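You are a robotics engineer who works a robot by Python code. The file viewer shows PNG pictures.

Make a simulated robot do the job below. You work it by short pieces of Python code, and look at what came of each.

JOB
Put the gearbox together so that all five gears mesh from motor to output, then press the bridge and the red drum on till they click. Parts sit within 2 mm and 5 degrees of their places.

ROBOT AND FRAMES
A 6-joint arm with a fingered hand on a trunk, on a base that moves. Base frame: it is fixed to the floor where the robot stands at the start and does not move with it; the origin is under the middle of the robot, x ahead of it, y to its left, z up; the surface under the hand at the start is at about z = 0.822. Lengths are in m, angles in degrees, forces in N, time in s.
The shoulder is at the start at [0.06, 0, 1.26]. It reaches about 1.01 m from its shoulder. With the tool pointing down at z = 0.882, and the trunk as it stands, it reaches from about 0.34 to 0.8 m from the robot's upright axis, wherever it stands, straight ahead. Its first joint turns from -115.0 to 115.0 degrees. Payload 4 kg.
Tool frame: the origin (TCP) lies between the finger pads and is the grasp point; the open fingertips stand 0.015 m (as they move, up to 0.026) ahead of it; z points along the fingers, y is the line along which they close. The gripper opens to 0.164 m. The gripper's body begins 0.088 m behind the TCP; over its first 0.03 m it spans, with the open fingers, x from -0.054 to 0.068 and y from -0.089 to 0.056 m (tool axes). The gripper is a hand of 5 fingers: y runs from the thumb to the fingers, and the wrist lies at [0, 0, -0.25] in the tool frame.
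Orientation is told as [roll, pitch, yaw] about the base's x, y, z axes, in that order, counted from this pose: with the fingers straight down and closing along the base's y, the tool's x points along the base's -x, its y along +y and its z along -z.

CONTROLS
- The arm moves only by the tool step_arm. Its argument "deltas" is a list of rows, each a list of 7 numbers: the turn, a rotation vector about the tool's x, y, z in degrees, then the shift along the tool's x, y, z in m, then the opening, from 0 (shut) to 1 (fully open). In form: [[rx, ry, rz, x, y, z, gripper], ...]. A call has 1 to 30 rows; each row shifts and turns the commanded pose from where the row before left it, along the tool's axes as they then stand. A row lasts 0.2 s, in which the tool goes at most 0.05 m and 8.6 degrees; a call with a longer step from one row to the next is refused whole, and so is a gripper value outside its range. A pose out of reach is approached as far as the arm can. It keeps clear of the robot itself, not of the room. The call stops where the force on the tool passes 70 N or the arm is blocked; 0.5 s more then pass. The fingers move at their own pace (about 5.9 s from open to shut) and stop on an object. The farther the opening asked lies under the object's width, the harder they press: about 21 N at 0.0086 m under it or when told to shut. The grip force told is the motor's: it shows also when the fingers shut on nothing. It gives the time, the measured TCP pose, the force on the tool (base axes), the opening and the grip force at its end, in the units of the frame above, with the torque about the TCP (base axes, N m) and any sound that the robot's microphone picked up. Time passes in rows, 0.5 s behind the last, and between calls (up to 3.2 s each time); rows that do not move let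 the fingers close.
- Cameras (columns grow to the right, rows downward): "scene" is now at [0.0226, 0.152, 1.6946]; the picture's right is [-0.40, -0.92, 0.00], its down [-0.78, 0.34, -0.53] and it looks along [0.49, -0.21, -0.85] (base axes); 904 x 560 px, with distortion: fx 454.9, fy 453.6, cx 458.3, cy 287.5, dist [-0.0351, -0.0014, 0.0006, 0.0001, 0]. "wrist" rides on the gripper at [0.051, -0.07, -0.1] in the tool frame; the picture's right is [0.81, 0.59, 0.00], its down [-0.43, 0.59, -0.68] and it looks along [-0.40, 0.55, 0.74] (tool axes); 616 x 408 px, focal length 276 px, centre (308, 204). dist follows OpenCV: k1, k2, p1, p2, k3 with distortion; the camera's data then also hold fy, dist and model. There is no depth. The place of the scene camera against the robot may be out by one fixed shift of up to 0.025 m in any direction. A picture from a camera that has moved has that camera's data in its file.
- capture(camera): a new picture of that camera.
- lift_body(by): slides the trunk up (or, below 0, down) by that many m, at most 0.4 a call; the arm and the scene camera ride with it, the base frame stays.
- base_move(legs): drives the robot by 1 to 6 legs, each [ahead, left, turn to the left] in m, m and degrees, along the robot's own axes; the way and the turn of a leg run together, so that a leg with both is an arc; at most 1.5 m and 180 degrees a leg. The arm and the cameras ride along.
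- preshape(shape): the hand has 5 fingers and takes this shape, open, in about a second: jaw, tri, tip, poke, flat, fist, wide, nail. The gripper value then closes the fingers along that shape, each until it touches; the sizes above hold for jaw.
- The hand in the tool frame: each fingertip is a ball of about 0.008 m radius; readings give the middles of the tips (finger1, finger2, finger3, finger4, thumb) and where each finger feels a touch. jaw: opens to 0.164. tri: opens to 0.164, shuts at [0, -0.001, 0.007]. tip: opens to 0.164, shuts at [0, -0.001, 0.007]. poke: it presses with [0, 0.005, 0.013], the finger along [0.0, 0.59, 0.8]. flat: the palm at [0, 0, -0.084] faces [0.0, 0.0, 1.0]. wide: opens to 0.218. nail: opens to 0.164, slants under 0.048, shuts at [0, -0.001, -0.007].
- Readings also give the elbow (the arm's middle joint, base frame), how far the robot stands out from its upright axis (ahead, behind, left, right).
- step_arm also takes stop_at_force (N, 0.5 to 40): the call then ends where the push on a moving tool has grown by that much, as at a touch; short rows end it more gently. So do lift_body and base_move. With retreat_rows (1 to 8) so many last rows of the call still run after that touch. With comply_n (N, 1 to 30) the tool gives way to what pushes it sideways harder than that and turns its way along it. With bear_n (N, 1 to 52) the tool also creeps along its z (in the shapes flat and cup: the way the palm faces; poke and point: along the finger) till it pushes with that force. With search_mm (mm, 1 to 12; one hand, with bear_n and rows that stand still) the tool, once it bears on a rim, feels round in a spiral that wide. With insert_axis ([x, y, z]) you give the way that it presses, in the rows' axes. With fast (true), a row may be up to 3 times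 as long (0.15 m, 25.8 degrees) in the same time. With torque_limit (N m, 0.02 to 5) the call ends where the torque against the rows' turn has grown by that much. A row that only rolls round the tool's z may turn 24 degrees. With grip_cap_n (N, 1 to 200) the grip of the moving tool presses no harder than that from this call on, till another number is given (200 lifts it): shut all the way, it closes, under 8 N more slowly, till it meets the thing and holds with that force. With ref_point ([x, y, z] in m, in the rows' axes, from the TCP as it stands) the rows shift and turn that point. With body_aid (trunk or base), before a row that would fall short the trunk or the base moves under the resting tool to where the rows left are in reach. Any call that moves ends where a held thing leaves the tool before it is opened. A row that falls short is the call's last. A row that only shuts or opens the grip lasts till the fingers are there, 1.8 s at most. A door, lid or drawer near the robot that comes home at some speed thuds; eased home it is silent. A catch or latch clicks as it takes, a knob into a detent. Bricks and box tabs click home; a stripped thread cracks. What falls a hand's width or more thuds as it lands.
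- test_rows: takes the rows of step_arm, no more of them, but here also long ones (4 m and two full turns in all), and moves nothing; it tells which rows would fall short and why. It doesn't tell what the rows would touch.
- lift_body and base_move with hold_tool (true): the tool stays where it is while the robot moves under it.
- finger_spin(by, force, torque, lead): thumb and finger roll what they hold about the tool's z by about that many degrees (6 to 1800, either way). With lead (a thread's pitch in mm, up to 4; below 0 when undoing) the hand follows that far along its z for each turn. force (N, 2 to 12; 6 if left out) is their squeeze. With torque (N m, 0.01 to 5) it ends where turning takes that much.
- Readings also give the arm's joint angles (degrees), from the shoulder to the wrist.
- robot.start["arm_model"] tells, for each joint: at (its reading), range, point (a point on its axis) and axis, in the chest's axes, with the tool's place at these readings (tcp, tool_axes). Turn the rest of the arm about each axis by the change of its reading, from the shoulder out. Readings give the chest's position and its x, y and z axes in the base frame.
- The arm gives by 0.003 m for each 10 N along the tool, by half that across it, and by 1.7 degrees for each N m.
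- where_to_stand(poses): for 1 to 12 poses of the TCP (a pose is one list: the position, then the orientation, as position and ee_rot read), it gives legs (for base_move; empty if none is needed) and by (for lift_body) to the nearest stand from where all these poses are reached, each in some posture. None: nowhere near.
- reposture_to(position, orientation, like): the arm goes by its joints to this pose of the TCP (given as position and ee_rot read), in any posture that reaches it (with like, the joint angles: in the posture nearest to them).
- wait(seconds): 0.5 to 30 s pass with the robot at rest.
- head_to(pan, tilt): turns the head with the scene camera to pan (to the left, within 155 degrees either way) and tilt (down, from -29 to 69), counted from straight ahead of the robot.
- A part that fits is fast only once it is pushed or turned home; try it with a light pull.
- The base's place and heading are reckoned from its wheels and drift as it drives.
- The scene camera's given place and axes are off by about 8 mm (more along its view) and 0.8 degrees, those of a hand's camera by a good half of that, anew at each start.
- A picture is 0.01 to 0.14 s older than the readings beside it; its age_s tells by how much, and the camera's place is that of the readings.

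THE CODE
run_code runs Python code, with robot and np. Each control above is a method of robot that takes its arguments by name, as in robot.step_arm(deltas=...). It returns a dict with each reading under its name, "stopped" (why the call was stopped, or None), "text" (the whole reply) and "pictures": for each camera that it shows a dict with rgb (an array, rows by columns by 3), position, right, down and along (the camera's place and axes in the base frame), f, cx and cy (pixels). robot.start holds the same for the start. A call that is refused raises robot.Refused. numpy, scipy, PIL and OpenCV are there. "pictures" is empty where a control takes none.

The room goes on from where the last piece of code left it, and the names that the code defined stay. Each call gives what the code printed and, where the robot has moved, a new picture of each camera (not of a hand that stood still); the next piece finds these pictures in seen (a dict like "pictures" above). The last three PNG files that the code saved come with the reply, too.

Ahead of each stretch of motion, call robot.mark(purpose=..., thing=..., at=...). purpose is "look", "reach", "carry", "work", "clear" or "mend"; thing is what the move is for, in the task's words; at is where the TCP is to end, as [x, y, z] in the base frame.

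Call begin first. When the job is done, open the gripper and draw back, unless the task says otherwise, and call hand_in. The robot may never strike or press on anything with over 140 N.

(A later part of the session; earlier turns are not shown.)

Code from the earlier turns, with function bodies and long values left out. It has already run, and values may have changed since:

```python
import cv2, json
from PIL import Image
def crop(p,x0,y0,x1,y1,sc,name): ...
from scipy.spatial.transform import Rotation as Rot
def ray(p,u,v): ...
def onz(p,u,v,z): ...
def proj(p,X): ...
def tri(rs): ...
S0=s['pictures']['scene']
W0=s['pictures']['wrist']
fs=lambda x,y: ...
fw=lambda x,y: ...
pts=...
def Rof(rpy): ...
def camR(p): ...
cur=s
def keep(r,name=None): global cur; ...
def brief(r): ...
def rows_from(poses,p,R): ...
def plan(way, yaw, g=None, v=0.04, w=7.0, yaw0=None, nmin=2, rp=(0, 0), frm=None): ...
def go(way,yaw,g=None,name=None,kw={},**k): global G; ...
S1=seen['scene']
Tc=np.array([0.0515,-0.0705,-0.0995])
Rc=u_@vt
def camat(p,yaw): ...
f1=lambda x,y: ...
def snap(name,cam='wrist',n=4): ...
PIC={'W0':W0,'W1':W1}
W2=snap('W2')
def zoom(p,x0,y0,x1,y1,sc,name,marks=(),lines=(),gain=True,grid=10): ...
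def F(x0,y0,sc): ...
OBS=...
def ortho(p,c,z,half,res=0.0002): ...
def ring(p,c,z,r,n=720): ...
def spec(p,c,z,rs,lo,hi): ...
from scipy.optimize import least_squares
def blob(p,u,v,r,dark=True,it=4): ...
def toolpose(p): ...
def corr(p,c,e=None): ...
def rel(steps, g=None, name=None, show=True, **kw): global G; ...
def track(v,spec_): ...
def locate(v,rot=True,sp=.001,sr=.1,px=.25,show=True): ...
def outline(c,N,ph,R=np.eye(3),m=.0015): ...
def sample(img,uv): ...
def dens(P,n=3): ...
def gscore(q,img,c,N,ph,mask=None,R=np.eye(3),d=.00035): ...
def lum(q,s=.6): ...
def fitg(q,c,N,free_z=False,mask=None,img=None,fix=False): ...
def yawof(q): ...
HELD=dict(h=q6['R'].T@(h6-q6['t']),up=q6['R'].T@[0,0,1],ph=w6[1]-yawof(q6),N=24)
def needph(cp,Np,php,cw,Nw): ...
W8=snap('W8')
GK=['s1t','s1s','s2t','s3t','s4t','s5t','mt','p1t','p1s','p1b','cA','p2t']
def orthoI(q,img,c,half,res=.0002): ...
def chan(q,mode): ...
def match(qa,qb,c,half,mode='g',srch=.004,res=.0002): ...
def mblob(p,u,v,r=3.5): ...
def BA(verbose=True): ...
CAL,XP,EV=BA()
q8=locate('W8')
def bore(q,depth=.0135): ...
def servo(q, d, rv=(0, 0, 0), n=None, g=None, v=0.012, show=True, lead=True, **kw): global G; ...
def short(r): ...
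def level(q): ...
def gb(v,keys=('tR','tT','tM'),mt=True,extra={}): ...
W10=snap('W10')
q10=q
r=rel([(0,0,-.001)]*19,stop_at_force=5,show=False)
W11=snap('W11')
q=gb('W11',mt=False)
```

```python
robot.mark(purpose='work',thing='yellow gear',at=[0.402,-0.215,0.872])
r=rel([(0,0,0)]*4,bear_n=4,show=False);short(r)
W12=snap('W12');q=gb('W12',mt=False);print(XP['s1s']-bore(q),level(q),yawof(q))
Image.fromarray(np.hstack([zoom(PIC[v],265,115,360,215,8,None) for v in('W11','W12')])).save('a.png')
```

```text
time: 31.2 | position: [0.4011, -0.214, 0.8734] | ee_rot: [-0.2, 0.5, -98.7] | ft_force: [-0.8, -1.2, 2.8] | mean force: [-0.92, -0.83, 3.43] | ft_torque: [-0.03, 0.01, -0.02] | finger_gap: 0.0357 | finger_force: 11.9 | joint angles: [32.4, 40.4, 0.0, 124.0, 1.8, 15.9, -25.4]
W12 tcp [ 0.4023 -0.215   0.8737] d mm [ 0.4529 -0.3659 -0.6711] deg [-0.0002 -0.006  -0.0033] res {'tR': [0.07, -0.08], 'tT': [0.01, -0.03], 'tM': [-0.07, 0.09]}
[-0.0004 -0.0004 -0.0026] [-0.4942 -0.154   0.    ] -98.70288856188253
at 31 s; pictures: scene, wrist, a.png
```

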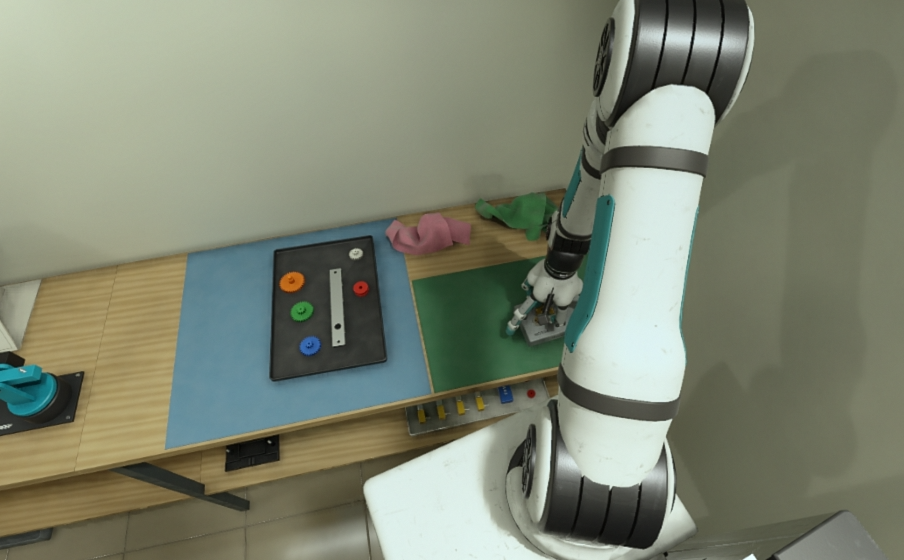

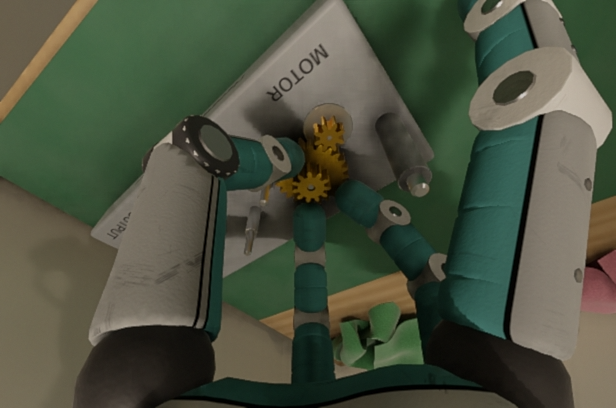

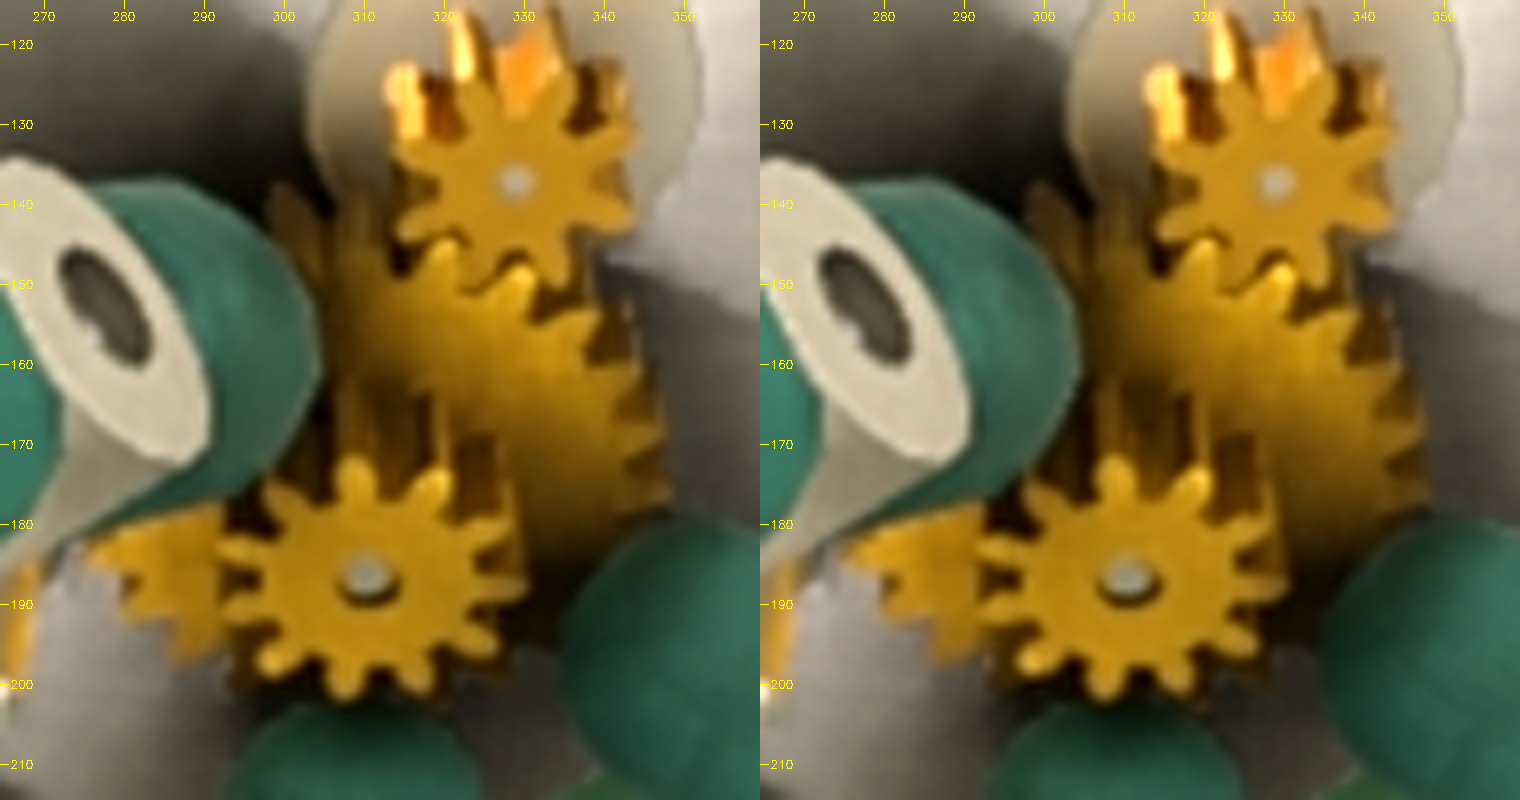

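```python
print(cur['text'].split('touch')[1].split('\n')[0])
q12=gb('W12')
def zat(q,uv,xy):
    o,d=ray(q,*uv);t=(np.array(xy[:2])-o[:2])@d[:2]/(d[:2]@d[:2]);X=o+t*d;return X[2],(X[:2]-xy[:2])*1e3
c=np.r_[XP['s1t'][:2],.8695]
p=fitg(q12,c,11);w=fitg(q12,c-[0,0,.0085],24)
m=fitg(q12,XP['mt']-[0,0,.0005],8,img=cv2.GaussianBlur(W12['rgb'][...,0].astype(np.float32)-W12['rgb'][...,2],(0,0),.5))
for n_,f_,xy in(('pinion',p,c),('wheel',w,c),('motor',m,XP['mt'])):print(n_,f_,zat(q12,proj(q12,f_[0])[0],xy))
def circ(c,r,n=40):
    t=np.linspace(0,2*np.pi,n);return np.array(c)+r*np.stack([np.cos(t),np.sin(t),0*t],1)
zoom(W12,265,105,360,215,10,'a.png',lines=[proj(q12,outline(w[0],24,w[1])),proj(q12,outline(XP['s1s'],24,w[1])[36:72]),proj(q12,outline(m[0],8,m[1])),proj(q12,circ(XP['s1t'],.0018))]);
zoom(W12,230,100,450,260,6,'b.png',marks=proj(q12,np.array([XP[k] for k in GK if k in XP])));
```

```text
: [-, [0.0115, 0.0139, 0.0133], [-0.0111, 0.0153, 0.0123], -, [0.0023, -0.0199, 0.0123]]
W12 tcp [ 0.4023 -0.215   0.8735] d mm [ 0.4743 -0.4236 -0.8569] deg [ 0.0017 -0.0089 -0.0146] res {'tR': [0.07, -0.04], 'tT': [0.03, -0.02], 'tM': [-0.02, 0.07], 'mt': [-0.09, -0.01]}
pinion (array([ 0.4025, -0.2161,  0.8695]), np.float64(10.446303351763238), np.float64(174.8193100345471)) (np.float64(0.8704519622397086), array([0.0522, 0.0564]))
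wheel (array([ 0.4017, -0.2161,  0.861 ]), np.float64(13.976787817865173), np.float64(93.63777809592627)) (np.float64(0.8611485412970573), array([-0.3137, -0.3344]))
motor (array([ 0.3921, -0.1943,  0.8614]), np.float64(25.792999008951135), np.float64(26.574413551465632)) (np.float64(0.8617796091817266), array([-0.0067, -0.0097]))
at 31 s; pictures: a.png, b.png
```

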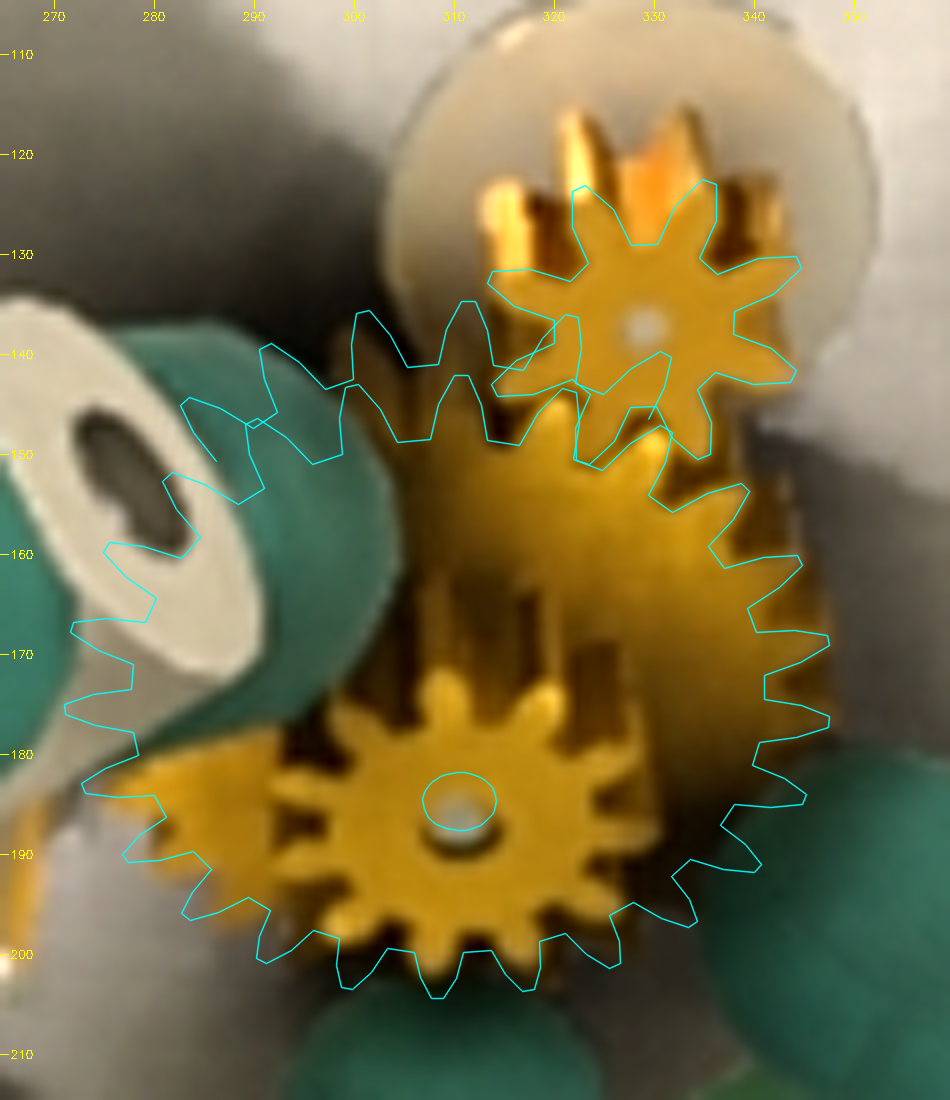

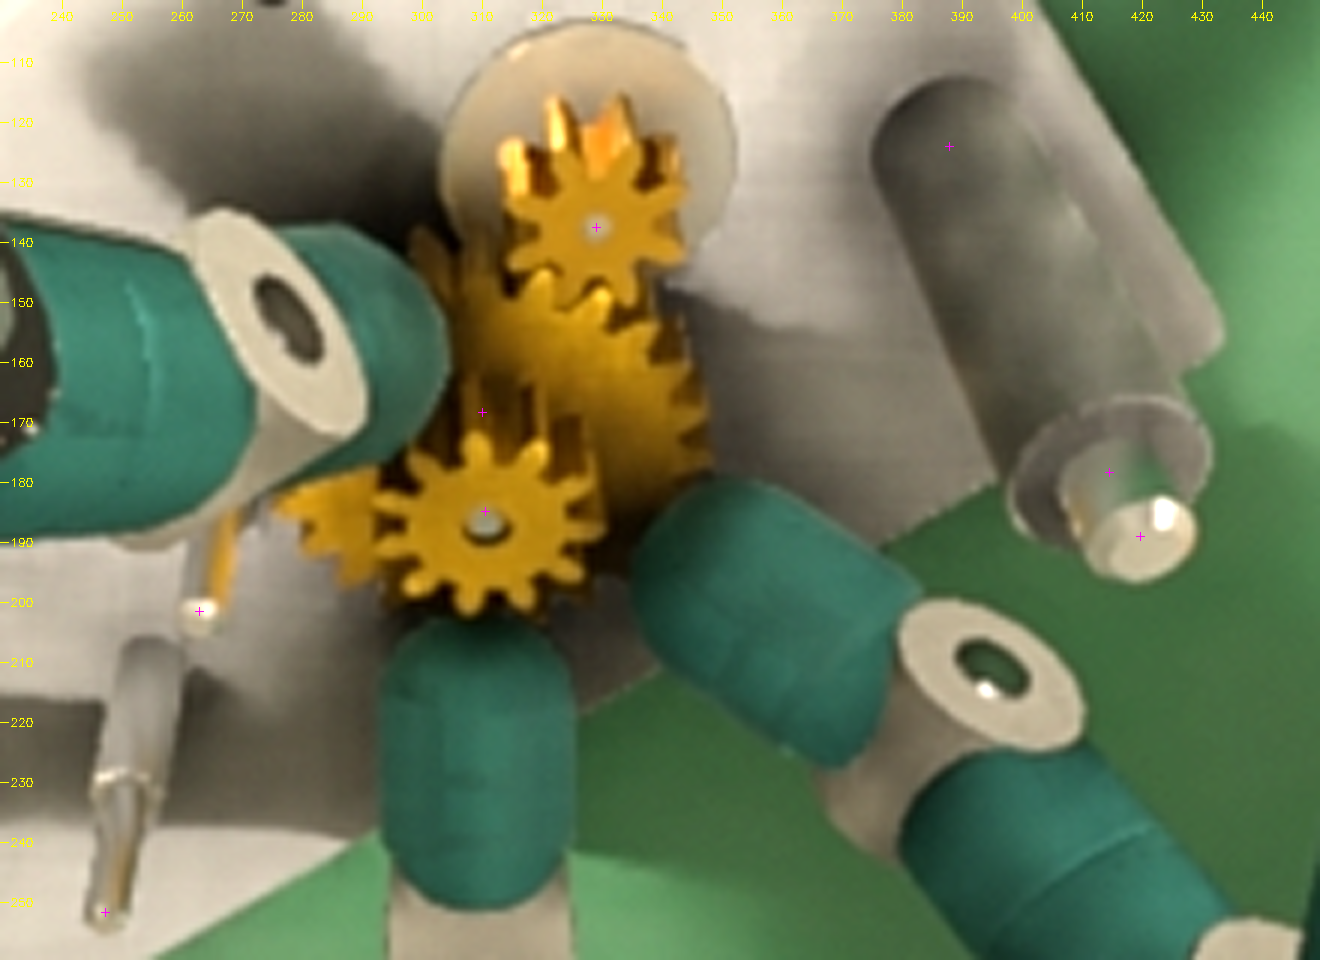

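```python
q0=corr(W0,CAL,EV['W0'])
# calibrate the head camera on points known from the wrist
S2=snap('S2','scene');PIC.pop('S2')
so_={'yh':fs(639,617),'dh':fs(606,374),'h2':fs(473,698),'hb':fs(469,606),'wh':fs(574,158),'mt':(470+548/8-.44,270+400/8-.44),'p1t':(470+463/8-.44,270+283/8-.44)}
def scorr(p,e):
    C=Rot.from_rotvec(e[3:]).as_matrix()@camR(p);q=dict(p);q.update(position=p['position']+e[:3],right=C[:,0],down=C[:,1],along=C[:,2]);return q
f=lambda e:np.r_[((proj(scorr(S0,e),np.array([XP[k] for k in so_]))-np.array(list(so_.values())))/.4).ravel(),e[:3]/.015,e[3:]/.012]
so=least_squares(f,np.zeros(6),x_scale=.001);SE=so.x;print(SE,so.fun[:-6]*.4)
Sq=scorr(S1,SE)
def topmap(q,c,z,half,res,circles=(),name=None):
    im=ortho(q,c,z,half,res).copy();n=im.shape[0]
    T=lambda x,y:(int((c[1]-y)/res+n/2),int((c[0]-x)/res+n/2))
    for x in np.arange(0,1,.05):cv2.putText(im,'%.2f'%x,(2,T(x,0)[1]+4),0,.4,(255,255,0),1)
    for y in np.arange(-.5,.6,.05):cv2.putText(im,'%.2f'%y,(T(0,y)[0]-14,12),0,.4,(255,255,0),1)
    for x,y,r_ in circles:cv2.circle(im,T(x,y),int(r_/res),(255,0,255),1)
    if name:Image.fromarray(im).save(name)
    return im
def fing(c,yaw,gap):
    R=Rof([0,0,yaw]);o=[]
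    for a,rr in[(-90,gap/2+.008),(54,gap/2+.008),(126,gap/2+.008),(-18,.118),(198,.118),(-18,.093),(198,.093)]:
        p=R@[rr*np.cos(np.radians(a)),rr*np.sin(np.radians(a)),0];o.append((c[0]+p[0],c[1]+p[1],.009))
    return o
GP={k:onz(q0,*fw(*pts[k][1]),.8315) for k in['white','green','blue','orange']};print(GP)
cs=fing(GP['white'],-110,.048)
Image.fromarray(np.hstack([topmap(q0,[.66,.15],.83,.24,.0006,cs),topmap(Sq,[.66,.15],.83,.24,.0006,cs)])).save('a.png')
```

```text
[ 0.0076 -0.011   0.0088 -0.0004 -0.0146  0.0054] [-0.2021 -0.5766 -0.0978  0.1082  0.241  -0.2298  0.1203  0.1934 -0.3646  0.2479  0.3275 -0.6691 -0.0585  0.907 ]
{'white': array([0.7378, 0.1109, 0.8315]), 'green': array([0.6304, 0.2642, 0.8315]), 'blue': array([0.5408, 0.2663, 0.8315]), 'orange': array([0.7171, 0.2687, 0.8315])}
at 31 s; pictures: a.png
```

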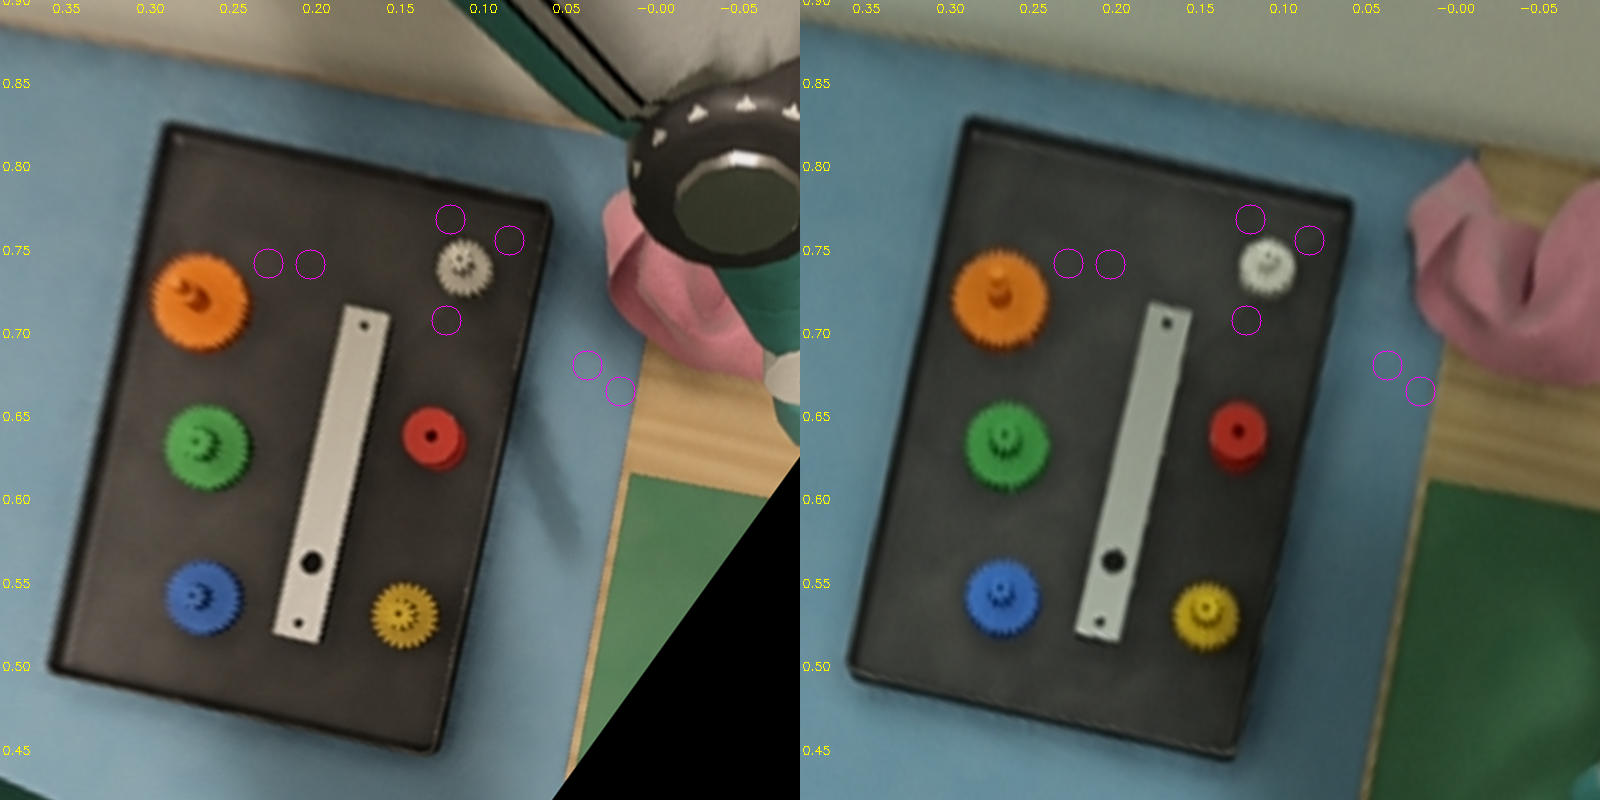

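```python
robot.mark(purpose='clear',thing='yellow gear',at=[0.402,-0.215,0.94])
r=rel([(0,0,.0005)]+[(0,0,0)]*3,g=0.049/0.164,show=False);short(r)
W13=snap('W13');q13=gb('W13');p=fitg(q13,c,11);print(p,zat(q13,proj(q13,p[0])[0],c))
zoom(W13,255,105,375,215,8,'a.png');
if cur['finger_gap']>0.044:
    robot.mark(purpose='reach',thing='white gear',at=[0.7378,0.1107,0.843])
    r=go([[0.402,-0.215,0.925],[0.41,-0.20,0.965],[0.72,0.09,0.95],[0.7378,0.1107,0.875]],-105,g=0.045/0.164,v=0.03)
    W14=snap('W14');zoom(W14,255,95,395,235,7,'b.png',marks=proj(corr(W14,CAL),XP['wh']));
```

```text
time: 32.8 | position: [0.4026, -0.214, 0.8725] | ee_rot: [-0.2, 0.6, -98.7] | ft_force: [0.3, 0.3, 0.0] | mean force: [0.37, -0.18, -0.02] | ft_torque: [-0.02, -0.01, -0.02] | finger_gap: 0.0507 | finger_force: 0.0 | joint angles: [32.5, 40.5, 0.0, 124.1, 2.0, 15.9, -25.6]
W13 tcp [ 0.4024 -0.2149  0.8725] d mm [ 1.2351 -1.1536  0.6634] deg [ 0.0041 -0.0038 -0.0125] res {'tR': [0.01, -0.03], 'tT': [0.03, -0.0], 'tM': [0.0, 0.0], 'mt': [-0.05, 0.06]}
(array([ 0.4023, -0.2158,  0.8695]), np.float64(10.69617129249221), np.float64(153.61473026220747)) (np.float64(0.869977910423259), array([0.1354, 0.1468]))
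time: 38.3
position: [0.7365, 0.1111, 0.8751]
ee_rot: [0.2, -0.3, -104.8]
ft_force: [1.0, 0.4, 0.9]
ft_torque: [0.04, 0.01, 0.0]
finger_gap: 0.044
finger_force: 0.1
shape: tri
fingertips: [[0.1132, -0.0369, -0.0115], [0.0185, 0.0236, 0.0064], [-0.0172, 0.0241, 0.0068], [-0.1138, -0.0357, -0.0112], [0.0, -0.0298, 0.0056]]
joint angles: [-9.3, 69.1, 0.0, 59.7, -0.4, 51.1, 24.4]
joints allow a turn about the tool's z of: [140.0, -190.0]
at 38 s; pictures: scene, wrist, a.png, b.png
```

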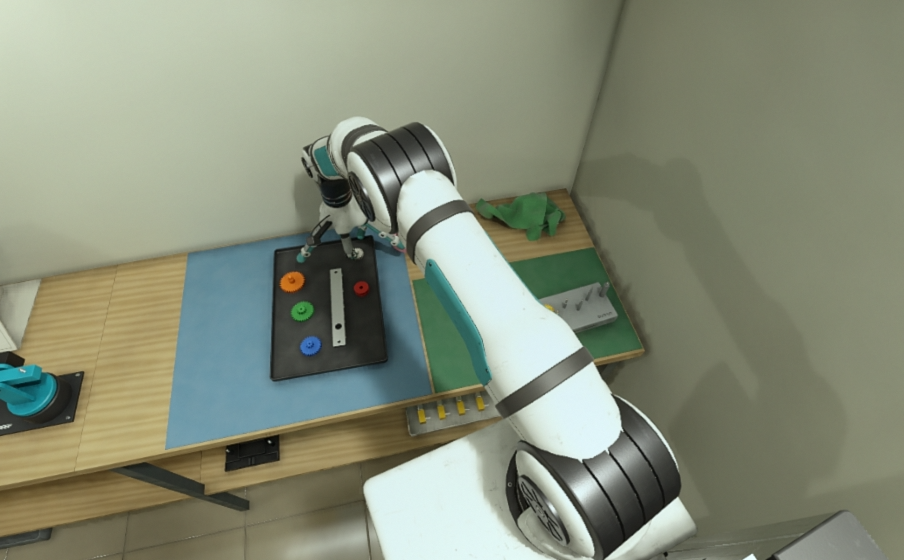

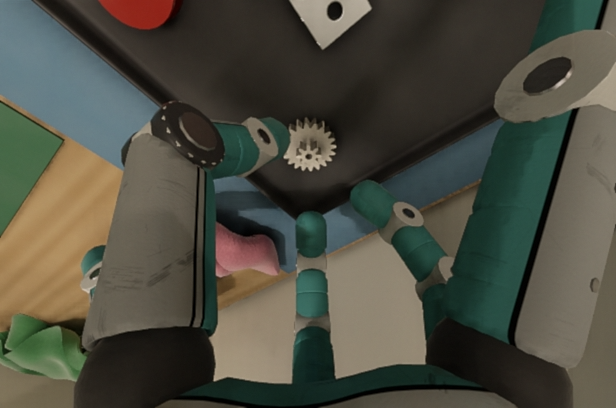

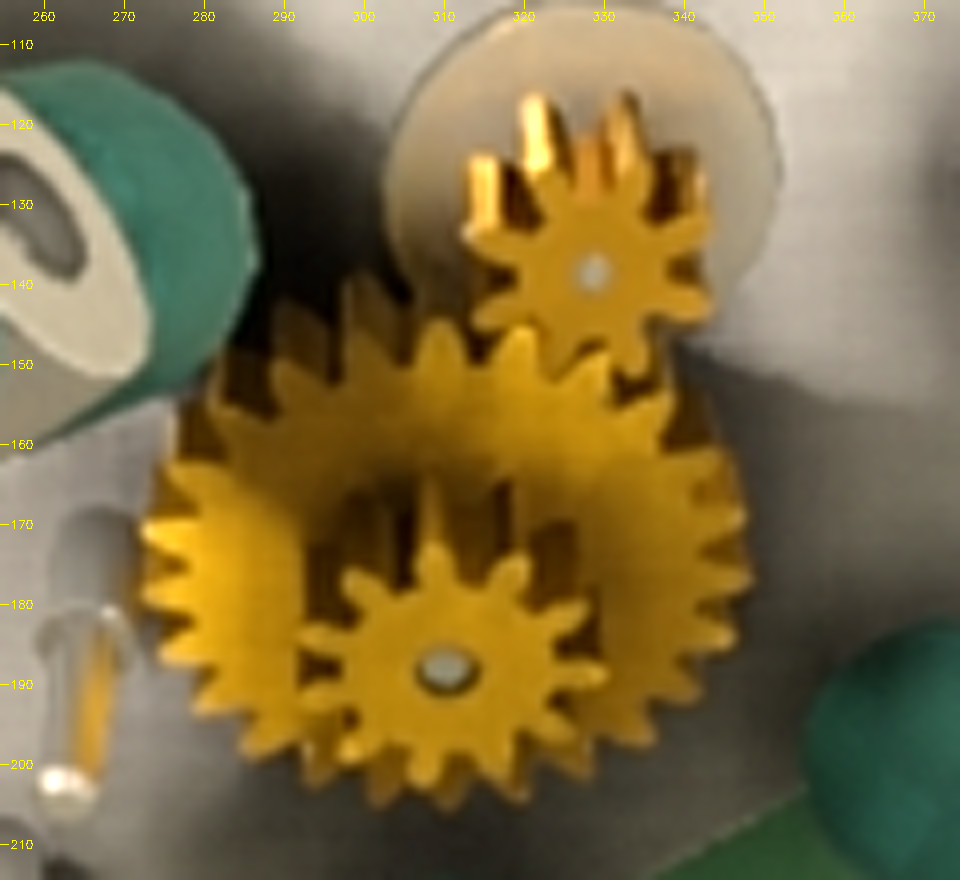

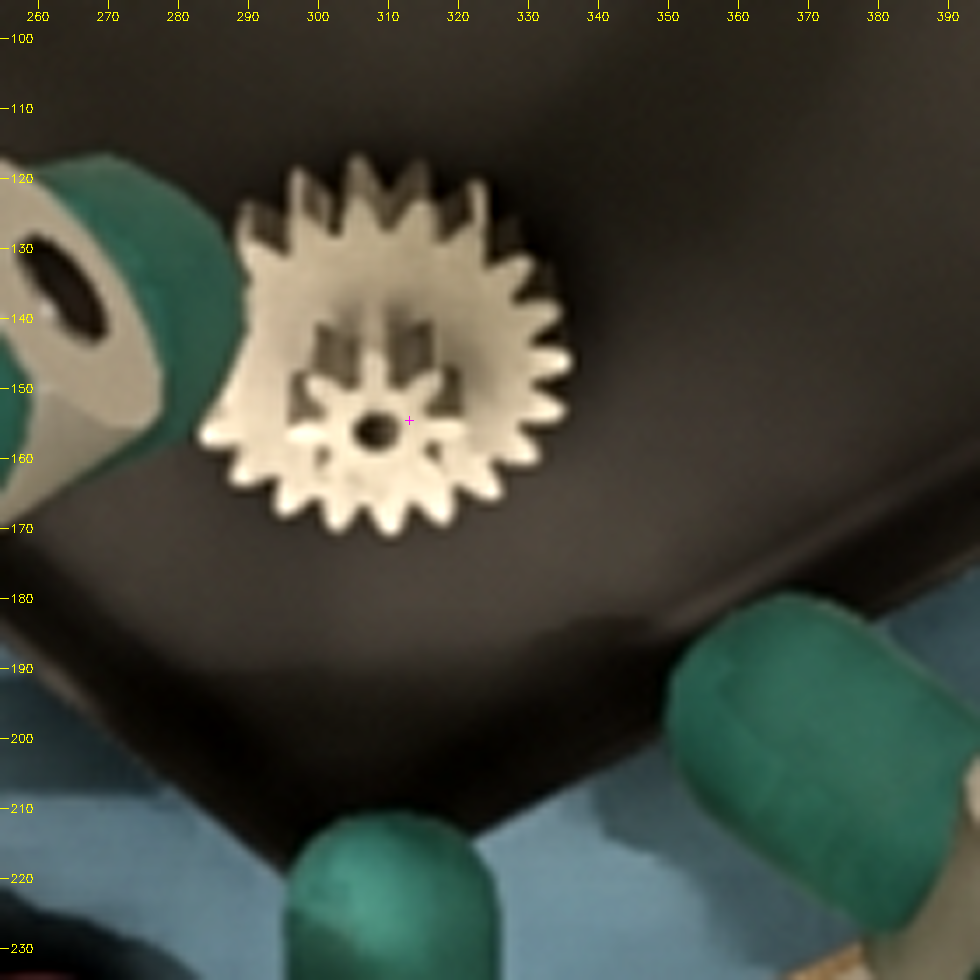

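```python
PH={'s1':(11,p[1])};ZT={'s1':.870}
ZH=.8407
def avgcam(p):
    t,R=toolpose(p);return corr(p,CAL,np.r_[(p['tcp']-t)/2,0,0,0])
q=avgcam(W14);uv=blob(W14,308.3,156.1,5.5);h=onz(q,*uv,ZH);print(h,q['t'],fitg(q,h,8),fitg(q,h-[0,0,.009],20))
def tilt(q):return np.degrees(np.cross(-q['R'][:,2],[0,0,1]))
d=h-q['t'];d[2]=.8455-q['t'][2]
servo(q,d,tilt(q)*.7)
r=rel([(0,0,-.0008)]*10,stop_at_force=2,show=False);short(r)
W15=snap('W15');q=avgcam(W15);uv=blob(W15,*proj(q,h)[0],7);print(uv,onz(q,*uv,ZH)-q['t'],q['t'])
```

```text
[0.7366 0.1079 0.8407] [0.7364 0.111  0.8746] (array([0.7367, 0.1079, 0.8407]), np.float64(41.73069577302734), np.float64(132.25148772168137)) (array([0.7369, 0.1076, 0.8317]), np.float64(8.551414675569767), np.float64(471.2786106861179))
time: 39.6 | position: [0.7374, 0.1086, 0.8455] | ee_rot: [0.1, 0.1, -104.8] | ft_force: [-0.4, -1.6, 0.0] | ft_torque: [-0.02, 0.01, -0.01] | finger_gap: 0.044 | finger_force: 0.0 | joint angles: [-9.0, 72.4, 0.0, 57.8, 0.1, 49.5, 23.7]
time: 41.4 | position: [0.7371, 0.1079, 0.842] | ee_rot: [0.2, 0.1, -104.8] | ft_force: [-1.0, 0.3, 0.9] | ft_torque: [0.0, 0.01, 0.0] | finger_gap: 0.0448 | finger_force: 0.1 | joint angles: [-9.0, 72.9, 0.0, 57.4, 0.1, 49.3, 23.8] | stopped in row 7: the force on the tool changed by as much as was asked; the commanded pose now lies on the row's line, as far along as the tool got
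(312.3288007989552, 189.46615963739723) [ 0.      0.0002 -0.0013] [0.7372 0.1072 0.842 ]
at 41 s; pictures: scene, wrist
```

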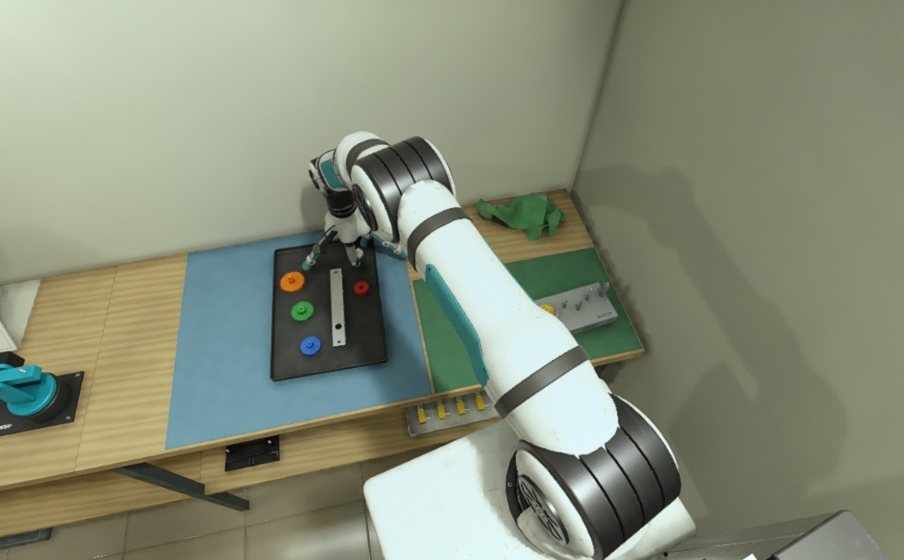

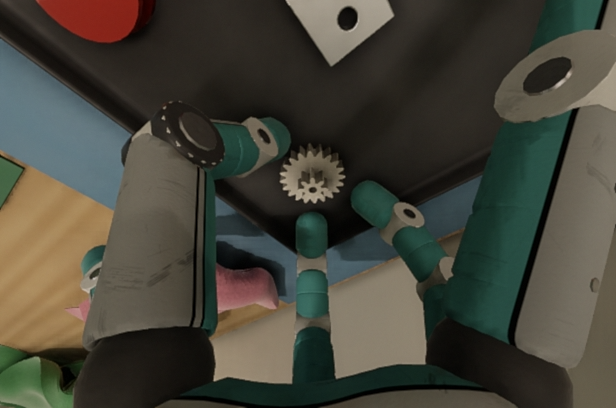

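```python
qT=dict(position=Tc+CAL[:3],f=276.3,cx=308,cy=204);C=Rc@Rot.from_rotvec(CAL[3:]).as_matrix();qT.update(right=C[:,0],down=C[:,1],along=C[:,2])
def inplane(uv,a,off):
    e=np.array([np.cos(np.radians(a)),np.sin(np.radians(a)),0]);n=np.array([-e[1],e[0],0]);o,d=ray(qT,*uv)
    n*=np.sign(o@n);X=o+d*(off-o@n)/(d@n);return round(X@e*1e3,1),round(X[2]*1e3,1)
for nm,L in {'gap45':[((366,196),54,0),((406,213),54,.008),((449,273),54,.009),((264,135),-90,.008),((197,131),-90,.009)],'held39':[((352,194),54,0),((396,211),54,.008),((441,270),54,.009),((278,152),-90,.008),((214,139),-90,.009)],'gap62':[((381,201),54,0),((423,217),54,.008),((248,121),-90,.008),((172,115),-90,.009)]}.items():
    print(nm,[inplane(*x) for x in L])
zoom(W15,110,80,480,400,3,'a.png');
```

```text
gap45 [(np.float64(29.6), np.float64(7.1)), (np.float64(43.6), np.float64(-8.7)), (np.float64(52.6), np.float64(-40.1)), (np.float64(40.6), np.float64(-14.4)), (np.float64(60.0), np.float64(-42.3))]
held39 [(np.float64(21.5), np.float64(5.8)), (np.float64(38.2), np.float64(-9.1)), (np.float64(49.2), np.float64(-39.4)), (np.float64(33.0), np.float64(-15.4)), (np.float64(55.7), np.float64(-39.8))]
gap62 [(np.float64(38.1), np.float64(6.2)), (np.float64(52.9), np.float64(-8.5)), (np.float64(48.0), np.float64(-16.2)), (np.float64(65.9), np.float64(-44.3))]
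at 41 s; pictures: a.png
```

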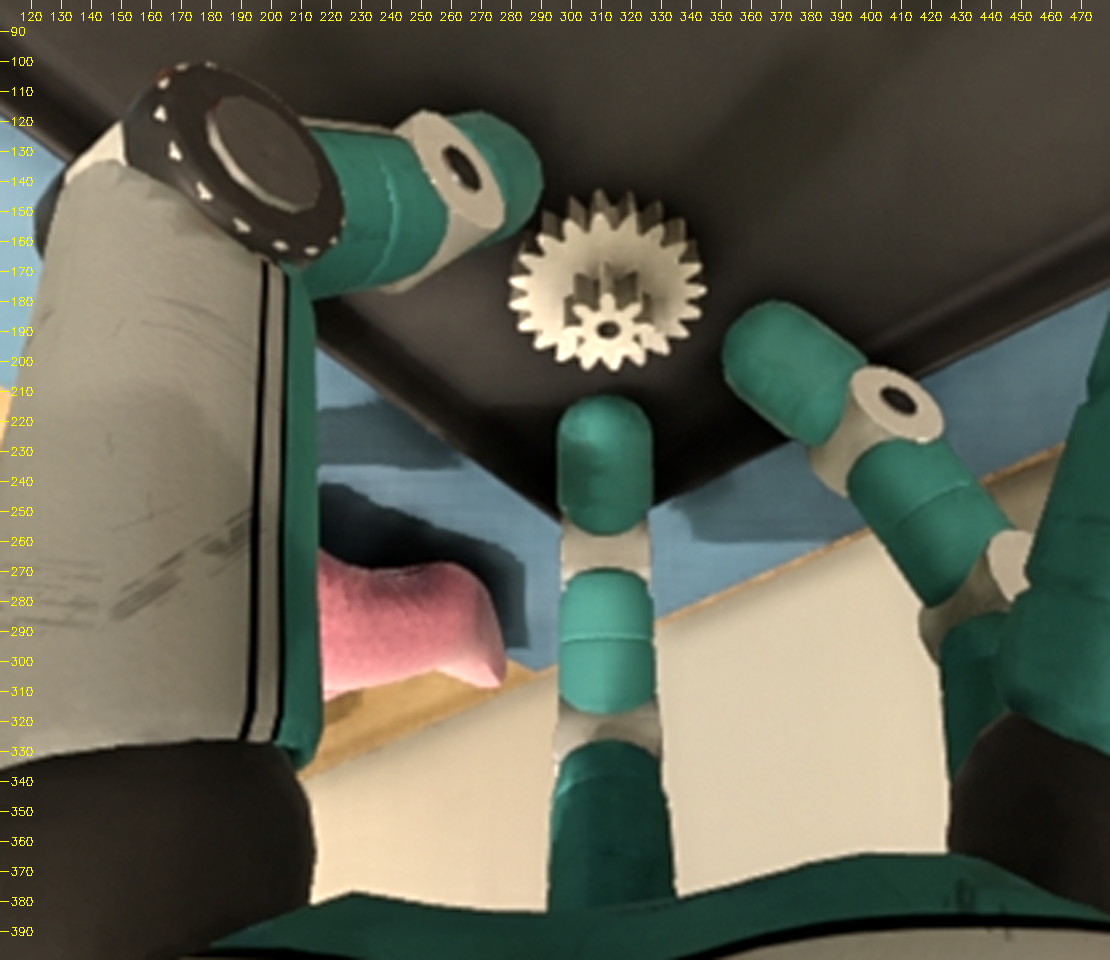

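```python
GEAR={1:('yellow',24,11),2:('white',20,8),3:('green',32,12),4:('blue',28,8),5:('orange',36,None)}
Rw=lambda N:(N+2)*.00075
def obstacles(k):
    O=[('motor',XP['mt'],.0075,.862),('p1',XP['p1t'],.006,.895),('p1',XP['p1t'],.0035,.902),('p2',XP['p2t'],.006,.895),('p2',XP['p2t'],.0035,.902)]
    for i in range(1,6):
        c=XP[f's{i}s']
        if i<k:O+=[(f'w{i}',c,Rw(GEAR[i][1]),c[2]+.007),(f'g{i}',c,Rw(GEAR[i][2]),c[2]+.016)]
        if i>k:O+=[(f's{i}',c,.0032,c[2]),(f's{i}',c,.002,c[2]+.015)]
    return O
def fpts(R_,op):
    P=[]
    def chain(nm,a,L,rad):
        e=np.array([np.cos(np.radians(a)),np.sin(np.radians(a)),0])
        for j in range(len(L)-1):
            for t in np.linspace(0,1,8):
                r_,z=np.array(L[j])*(1-t)+np.array(L[j+1])*t;P.append((nm,e*r_+[0,0,z],rad[j]*(1-t)+rad[j+1]*t))
    for r0 in(R_+.003,R_+.008,R_+.008+op):
        for nm,a in(('th',-90),('f2',54),('f3',126)):chain(nm,a,[(r0,.007),(r0+.015,-.009),(r0+.026,-.04)],[.008,.009,.011])
    for nm,a in(('f1',-18),('f4',198)):
        for r0,z in((.093,.005),(.105,0),(.118,-.009)):chain(nm,a,[(r0,z),(r0+.003,z-.025),(r0-.01,z-.055)],[.008,.009,.011])
    return P
def clear(k,yaw,op=.004):
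    P=fpts(Rw(GEAR[k][1]),op);X=np.array([p[1] for p in P])@Rof([0,0,yaw]).T+XP[f's{k}s']+[0,0,.0185];rad=np.array([p[2] for p in P]);best=(1,)
    for nm,c,r_,zt in obstacles(k):
        dr=np.linalg.norm(X[:,:2]-c[:2],axis=1)-r_;dz=X[:,2]-zt
        d=np.where(dz>0,np.hypot(np.maximum(dr,0),dz),dr)-rad
        if d.min()<best[0] and not(dz[d.argmin()]>.0095):best=(d.min(),nm,P[d.argmin()][0])
    return best
for k in(2,3,4,5):
    print(k,' '.join('%d:%.0f%s'%(y,clear(k,y)[0]*1e3,''.join(clear(k,y)[1:]) if clear(k,y)[0]<.003 else '') for y in range(40,-220,-5)))
q=avgcam(W15);h=onz(q,*uv,ZH);w=fitg(q,h-[0,0,.009],20);print(w,fitg(q,h,8),yawof(q))
ph=needph(XP['s1t'],11,PH['s1'][1],XP['s2t'],20);print(ph,[round(ph-(w[1]-yawof(q))+18*i,1) for i in range(-5,9)])
```

```text
2 40:-3s3th 35:-6s3th 30:-8s3th 25:-10s3th 20:-8s3th 15:-5s3th 10:-4g1f3 5:-4g1f3 0:-4g1f3 -5:-5s4th -10:-4g1f3 -15:-4g1f3 -20:-4g1f3 -25:-4g1f3 -30:-4g1f3 -35:-3g1f3 -40:-4g1f2 -45:-4g1f2 -50:-4g1f2 -55:-4g1f2 -60:-4g1f2 -65:-6p2f4 -70:-12p2f4 -75:-4g1f2 -80:-4g1f2 -85:-4g1f2 -90:-4g1f2 -95:-4g1f2 -100:-4g1f2 -105:-3s3f3 -110:-6s3f3 -115:-9s3f3 -120:-10s3f3 -125:-7s3f3 -130:-5s3f3 -135:-2s3f3 -140:-1s4f3 -145:-4s4f3 -150:-5s4f3 -155:-3s4f3 -160:0s4f3 -165:1g1th -170:-0g1th -175:-2s3f2 -180:-5s3f2 -185:-8s3f2 -190:-10s3f2 -195:-9s3f2 -200:-6s3f2 -205:-4g1th -210:-4g1th -215:-4g1th
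3 40:-3g2f3 35:-1g2f3 30:1g2f3 25:3 20:1g2f2 15:-1g2f2 10:-3g2f2 5:-4g2f2 0:-8s5th -5:-8s5th -10:-5s5th -15:-4g2f2 -20:-4g2f2 -25:-5s4th -30:-7s4th -35:-9s4th -40:-8s4th -45:-5s4th -50:-2s4th -55:-0s4th -60:2s4th -65:3 -70:-4p2f4 -75:-12p2f4 -80:-7p2f4 -85:0p2f4 -90:8 -95:14 -100:9 -105:1p1f1 -110:-7p1f1 -115:-10p1f1 -120:-4p1f1 -125:0g2th -130:-2g2th -135:-4g2th -140:-4g2th -145:-8s5f3 -150:-8s5f3 -155:-4g2th -160:-4g2th -165:-4g2th -170:-5s4f3 -175:-8s4f3 -180:-9s4f3 -185:-7s4f3 -190:-4s4f3 -195:-2s4f3 -200:0s4f3 -205:2s5f2 -210:-2s5f2 -215:-7s5f2
4 40:-2s5th 35:-5s5th 30:-8s5th 25:-10s5th 20:-7s5th 15:-5s5th 10:-5g3f3 5:-5g3f3 0:-5g3f3 -5:-5g3f3 -10:-5g3f3 -15:-5g3f3 -20:-4g3f3 -25:-4g3f3 -30:-2g3f3 -35:-0g3f3 -40:-2g3f2 -45:-4g3f2 -50:-4g3f2 -55:-5g3f2 -60:-5g3f2 -65:-5g3f2 -70:-5g3f2 -75:-5g3f2 -80:-5g3f2 -85:-5g3f2 -90:-5g3f2 -95:-4g3f2 -100:-3g3f2 -105:-2s5f3 -110:-5s5f3 -115:-8s5f3 -120:-9s5f3 -125:-7s5f3 -130:-4s5f3 -135:-1s5f3 -140:1s5f3 -145:4 -150:6 -155:9 -160:6 -165:4 -170:1s5f2 -175:-1s5f2 -180:-4s5f2 -185:-7s5f2 -190:-10s5f2 -195:-8s5f2 -200:-5s5f2 -205:-5g3th -210:-5g3th -215:-5g3th
5 40:-2g4f3 35:-0g4f3 30:2g4f3 25:5 20:2p2th 15:-1p2th 10:-3p2th 5:-5p2th 0:-8p2th -5:-11p2th -10:-8p2th -15:-5p2th -20:-5g4f2 -25:-4g4f2 -30:-3g4f2 -35:-1g4f2 -40:1g4f2 -45:4 -50:7 -55:9 -60:12 -65:14 -70:17 -75:19 -80:21 -85:22 -90:19 -95:17 -100:15 -105:12 -110:10 -115:7 -120:4 -125:2p2f3 -130:-1p2f3 -135:-4p2f3 -140:-6p2f3 -145:-9p2f3 -150:-11p2f3 -155:-8p2f3 -160:-5p2f3 -165:-5g4th -170:-4g4th -175:-3g4th -180:-1g4th -185:2g4th -190:5 -195:3p2f2 -200:-0p2f2 -205:-3p2f2 -210:-5p2f2 -215:-8p2f2
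(array([0.7375, 0.107 , 0.8317]), np.float64(8.587975979835909), np.float64(606.3880897547556)) (array([0.7373, 0.1073, 0.8407]), np.float64(41.901012917269995), np.float64(169.26721436733476)) -104.8431362313068
7.328121091185693 [np.float64(-196.1), np.float64(-178.1), np.float64(-160.1), np.float64(-142.1), np.float64(-124.1), np.float64(-106.1), np.float64(-88.1), np.float64(-70.1), np.float64(-52.1), np.float64(-34.1), np.float64(-16.1), np.float64(1.9), np.float64(19.9), np.float64(37.9)]
at 41 s; pictures: none, as the robot has not moved
```

```python
r=rel([(0,0,0)]*3,g=0.022/0.164,grip_cap_n=10)
W16=snap('W16')
q15=avgcam(W15);XP['h1']=onz(q15,*blob(W15,347,19,16),XP['h2'][2])
def corner(p,u,v):
    g=cv2.cvtColor(p['rgb'],cv2.COLOR_RGB2GRAY);return tuple(cv2.cornerSubPix(g,np.array([[[u,v]]],np.float32),(6,6),(-1,-1),(3,40,.001))[0,0].astype(float))
XP['bc3']=onz(q15,*corner(W15,333,66),XP['h2'][2]);XP['bc4']=onz(q15,*corner(W15,394,15),XP['h2'][2])
q=avgcam(W16);OBS['W16']=dict(h1=blob(W16,*proj(q,XP['h1'])[0],16),bc3=corner(W16,*proj(q,XP['bc3'])[0]),bc4=corner(W16,*proj(q,XP['bc4'])[0]))
q=locate('W16');uv=blob(W16,311.5,188,6);h=onz(q,*uv,ZH);w=fitg(q,h-[0,0,.009],20,fix=True);p=fitg(q,h,8);print(uv,w,p,q['R'].T@(h-q['t']))
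HELD=dict(h=q['R'].T@(h-q['t']),up=q['R'].T@[0,0,1],ph=w[1]-yawof(q),php=p[1]-yawof(q),N=20,uv=uv);print(HELD)
print([round(ph-HELD['ph']+18*i,1) for i in range(-5,0)])
zoom(W16,265,130,360,215,8,'a.png',lines=[proj(q,outline(w[0],20,w[1])),proj(q,outline(p[0],8,p[1]))]);
```

```text
time: 43.1
position: [0.7373, 0.108, 0.8438]
ee_rot: [0.2, 0.1, -104.8]
ft_force: [0.1, 0.5, 6.2]
mean force: [0.07, 0.24, 2.59]
ft_torque: [0.01, 0.01, 0.02]
finger_gap: 0.0277
finger_force: 9.8
shape: tri
fingertips: [[0.1015, -0.0332, -0.0017], [0.011, 0.0143, 0.0037], [-0.0116, 0.0146, 0.0042], [-0.1011, -0.0326, -0.0007], [-0.0006, -0.0174, 0.0034]]
touch: [-, [0.0098, 0.0132, 0.0115], [-0.0082, 0.0135, 0.0113], -, [-0.0003, -0.0171, 0.0121]]
joint angles: [-9.0, 72.8, 0.0, 57.3, 0.1, 49.5, 23.7]
joints allow a turn about the tool's z of: [140.0, -190.0]
Traceback (most recent call last):
  File "code32", line 8, in <module>
    q=avgcam(W16);OBS['W16']=dict(h1=blob(W16,*proj(q,XP['h1'])[0],16),bc3=corner(W16,*proj(q,XP['bc3'])[0]),bc4=corner(W16,*proj(q,XP['bc4'])[0]))
                                     ~~~~^^^^^^^^^^^^^^^^^^^^^^^^^^^^^
  File "code13", line 9, in blob
    bg=np.median(c[(d>r-1.2)&m]);w=np.clip((c-bg)/(c[m].max()-bg)-.25,0,.5)*m
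                 ~^^^^^^^^^^^^^
IndexError: boolean index did not match indexed array along axis 0; size of axis is 0 but size of corresponding boolean axis is 36
at 43 s; pictures: scene, wrist
```

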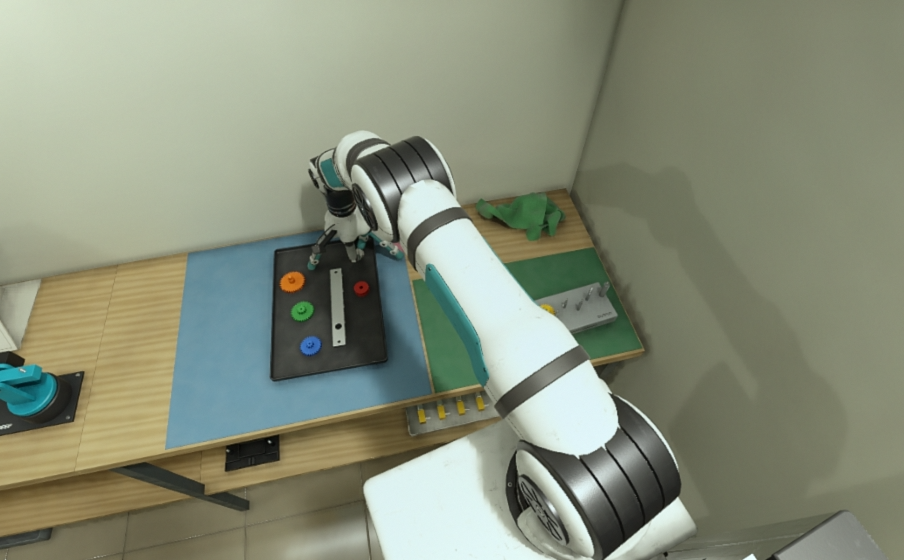

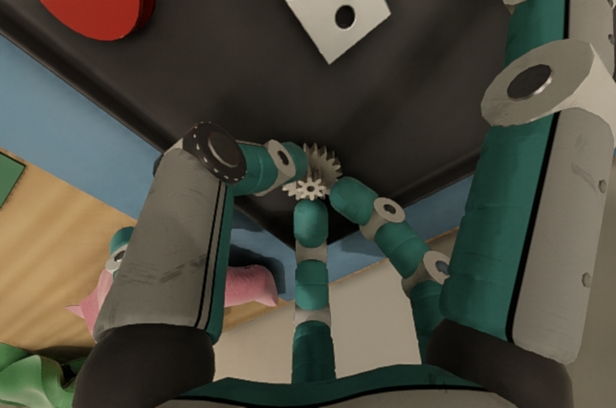

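```python
_blob=blob
def blob(p,u,v,r,dark=True,it=4):
    a,b=_blob(dict(rgb=np.pad(p['rgb'],((40,40),(40,40),(0,0)),mode='edge')),u+40,v+40,r,dark,it);return a-40,b-40
q=avgcam(W16);OBS['W16']=dict(h1=blob(W16,*proj(q,XP['h1'])[0],16),bc3=corner(W16,*proj(q,XP['bc3'])[0]),bc4=corner(W16,*proj(q,XP['bc4'])[0]))
q=locate('W16');uv=blob(W16,311.5,188,6);h=onz(q,*uv,ZH);w=fitg(q,h-[0,0,.009],20,fix=True);p=fitg(q,h,8);print(uv,w,p,q['R'].T@(h-q['t']))
HELD=dict(h=q['R'].T@(h-q['t']),up=q['R'].T@[0,0,1],ph=w[1]-yawof(q),php=p[1]-yawof(q),N=20,uv=uv);print(HELD)
print([round(ph-HELD['ph']+18*i,1) for i in range(-5,0)])
zoom(W16,265,130,360,215,8,'a.png',lines=[proj(q,outline(w[0],20,w[1])),proj(q,outline(p[0],8,p[1]))]);
```

```text
W16 tcp [0.7377 0.1075 0.8439] d mm [ 0.4024 -0.0497 -0.4063] deg [ 0.0044 -0.0042 -0.0407] res {'h1': [0.04, -0.01], 'bc3': [-0.09, -0.16], 'bc4': [0.05, 0.15]}
(310.17731102698747, 188.33817722961695) (array([0.7375, 0.1063, 0.8317]), np.float64(11.599699502605034), np.float64(211.26132342187216)) (array([0.7375, 0.1063, 0.8407]), np.float64(0.8708569366838002), np.float64(224.79104945479054)) [-0.0012  0.0002  0.0032]
{'h': array([-0.0012,  0.0002,  0.0032]), 'up': array([ 0.0024,  0.0052, -1.    ]), 'ph': np.float64(116.52811169169574), 'php': np.float64(105.7992691257745), 'N': 20, 'uv': (310.17731102698747, 188.33817722961695)}
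[np.float64(-199.2), np.float64(-181.2), np.float64(-163.2), np.float64(-145.2), np.float64(-127.2)]
at 43 s; pictures: a.png
```

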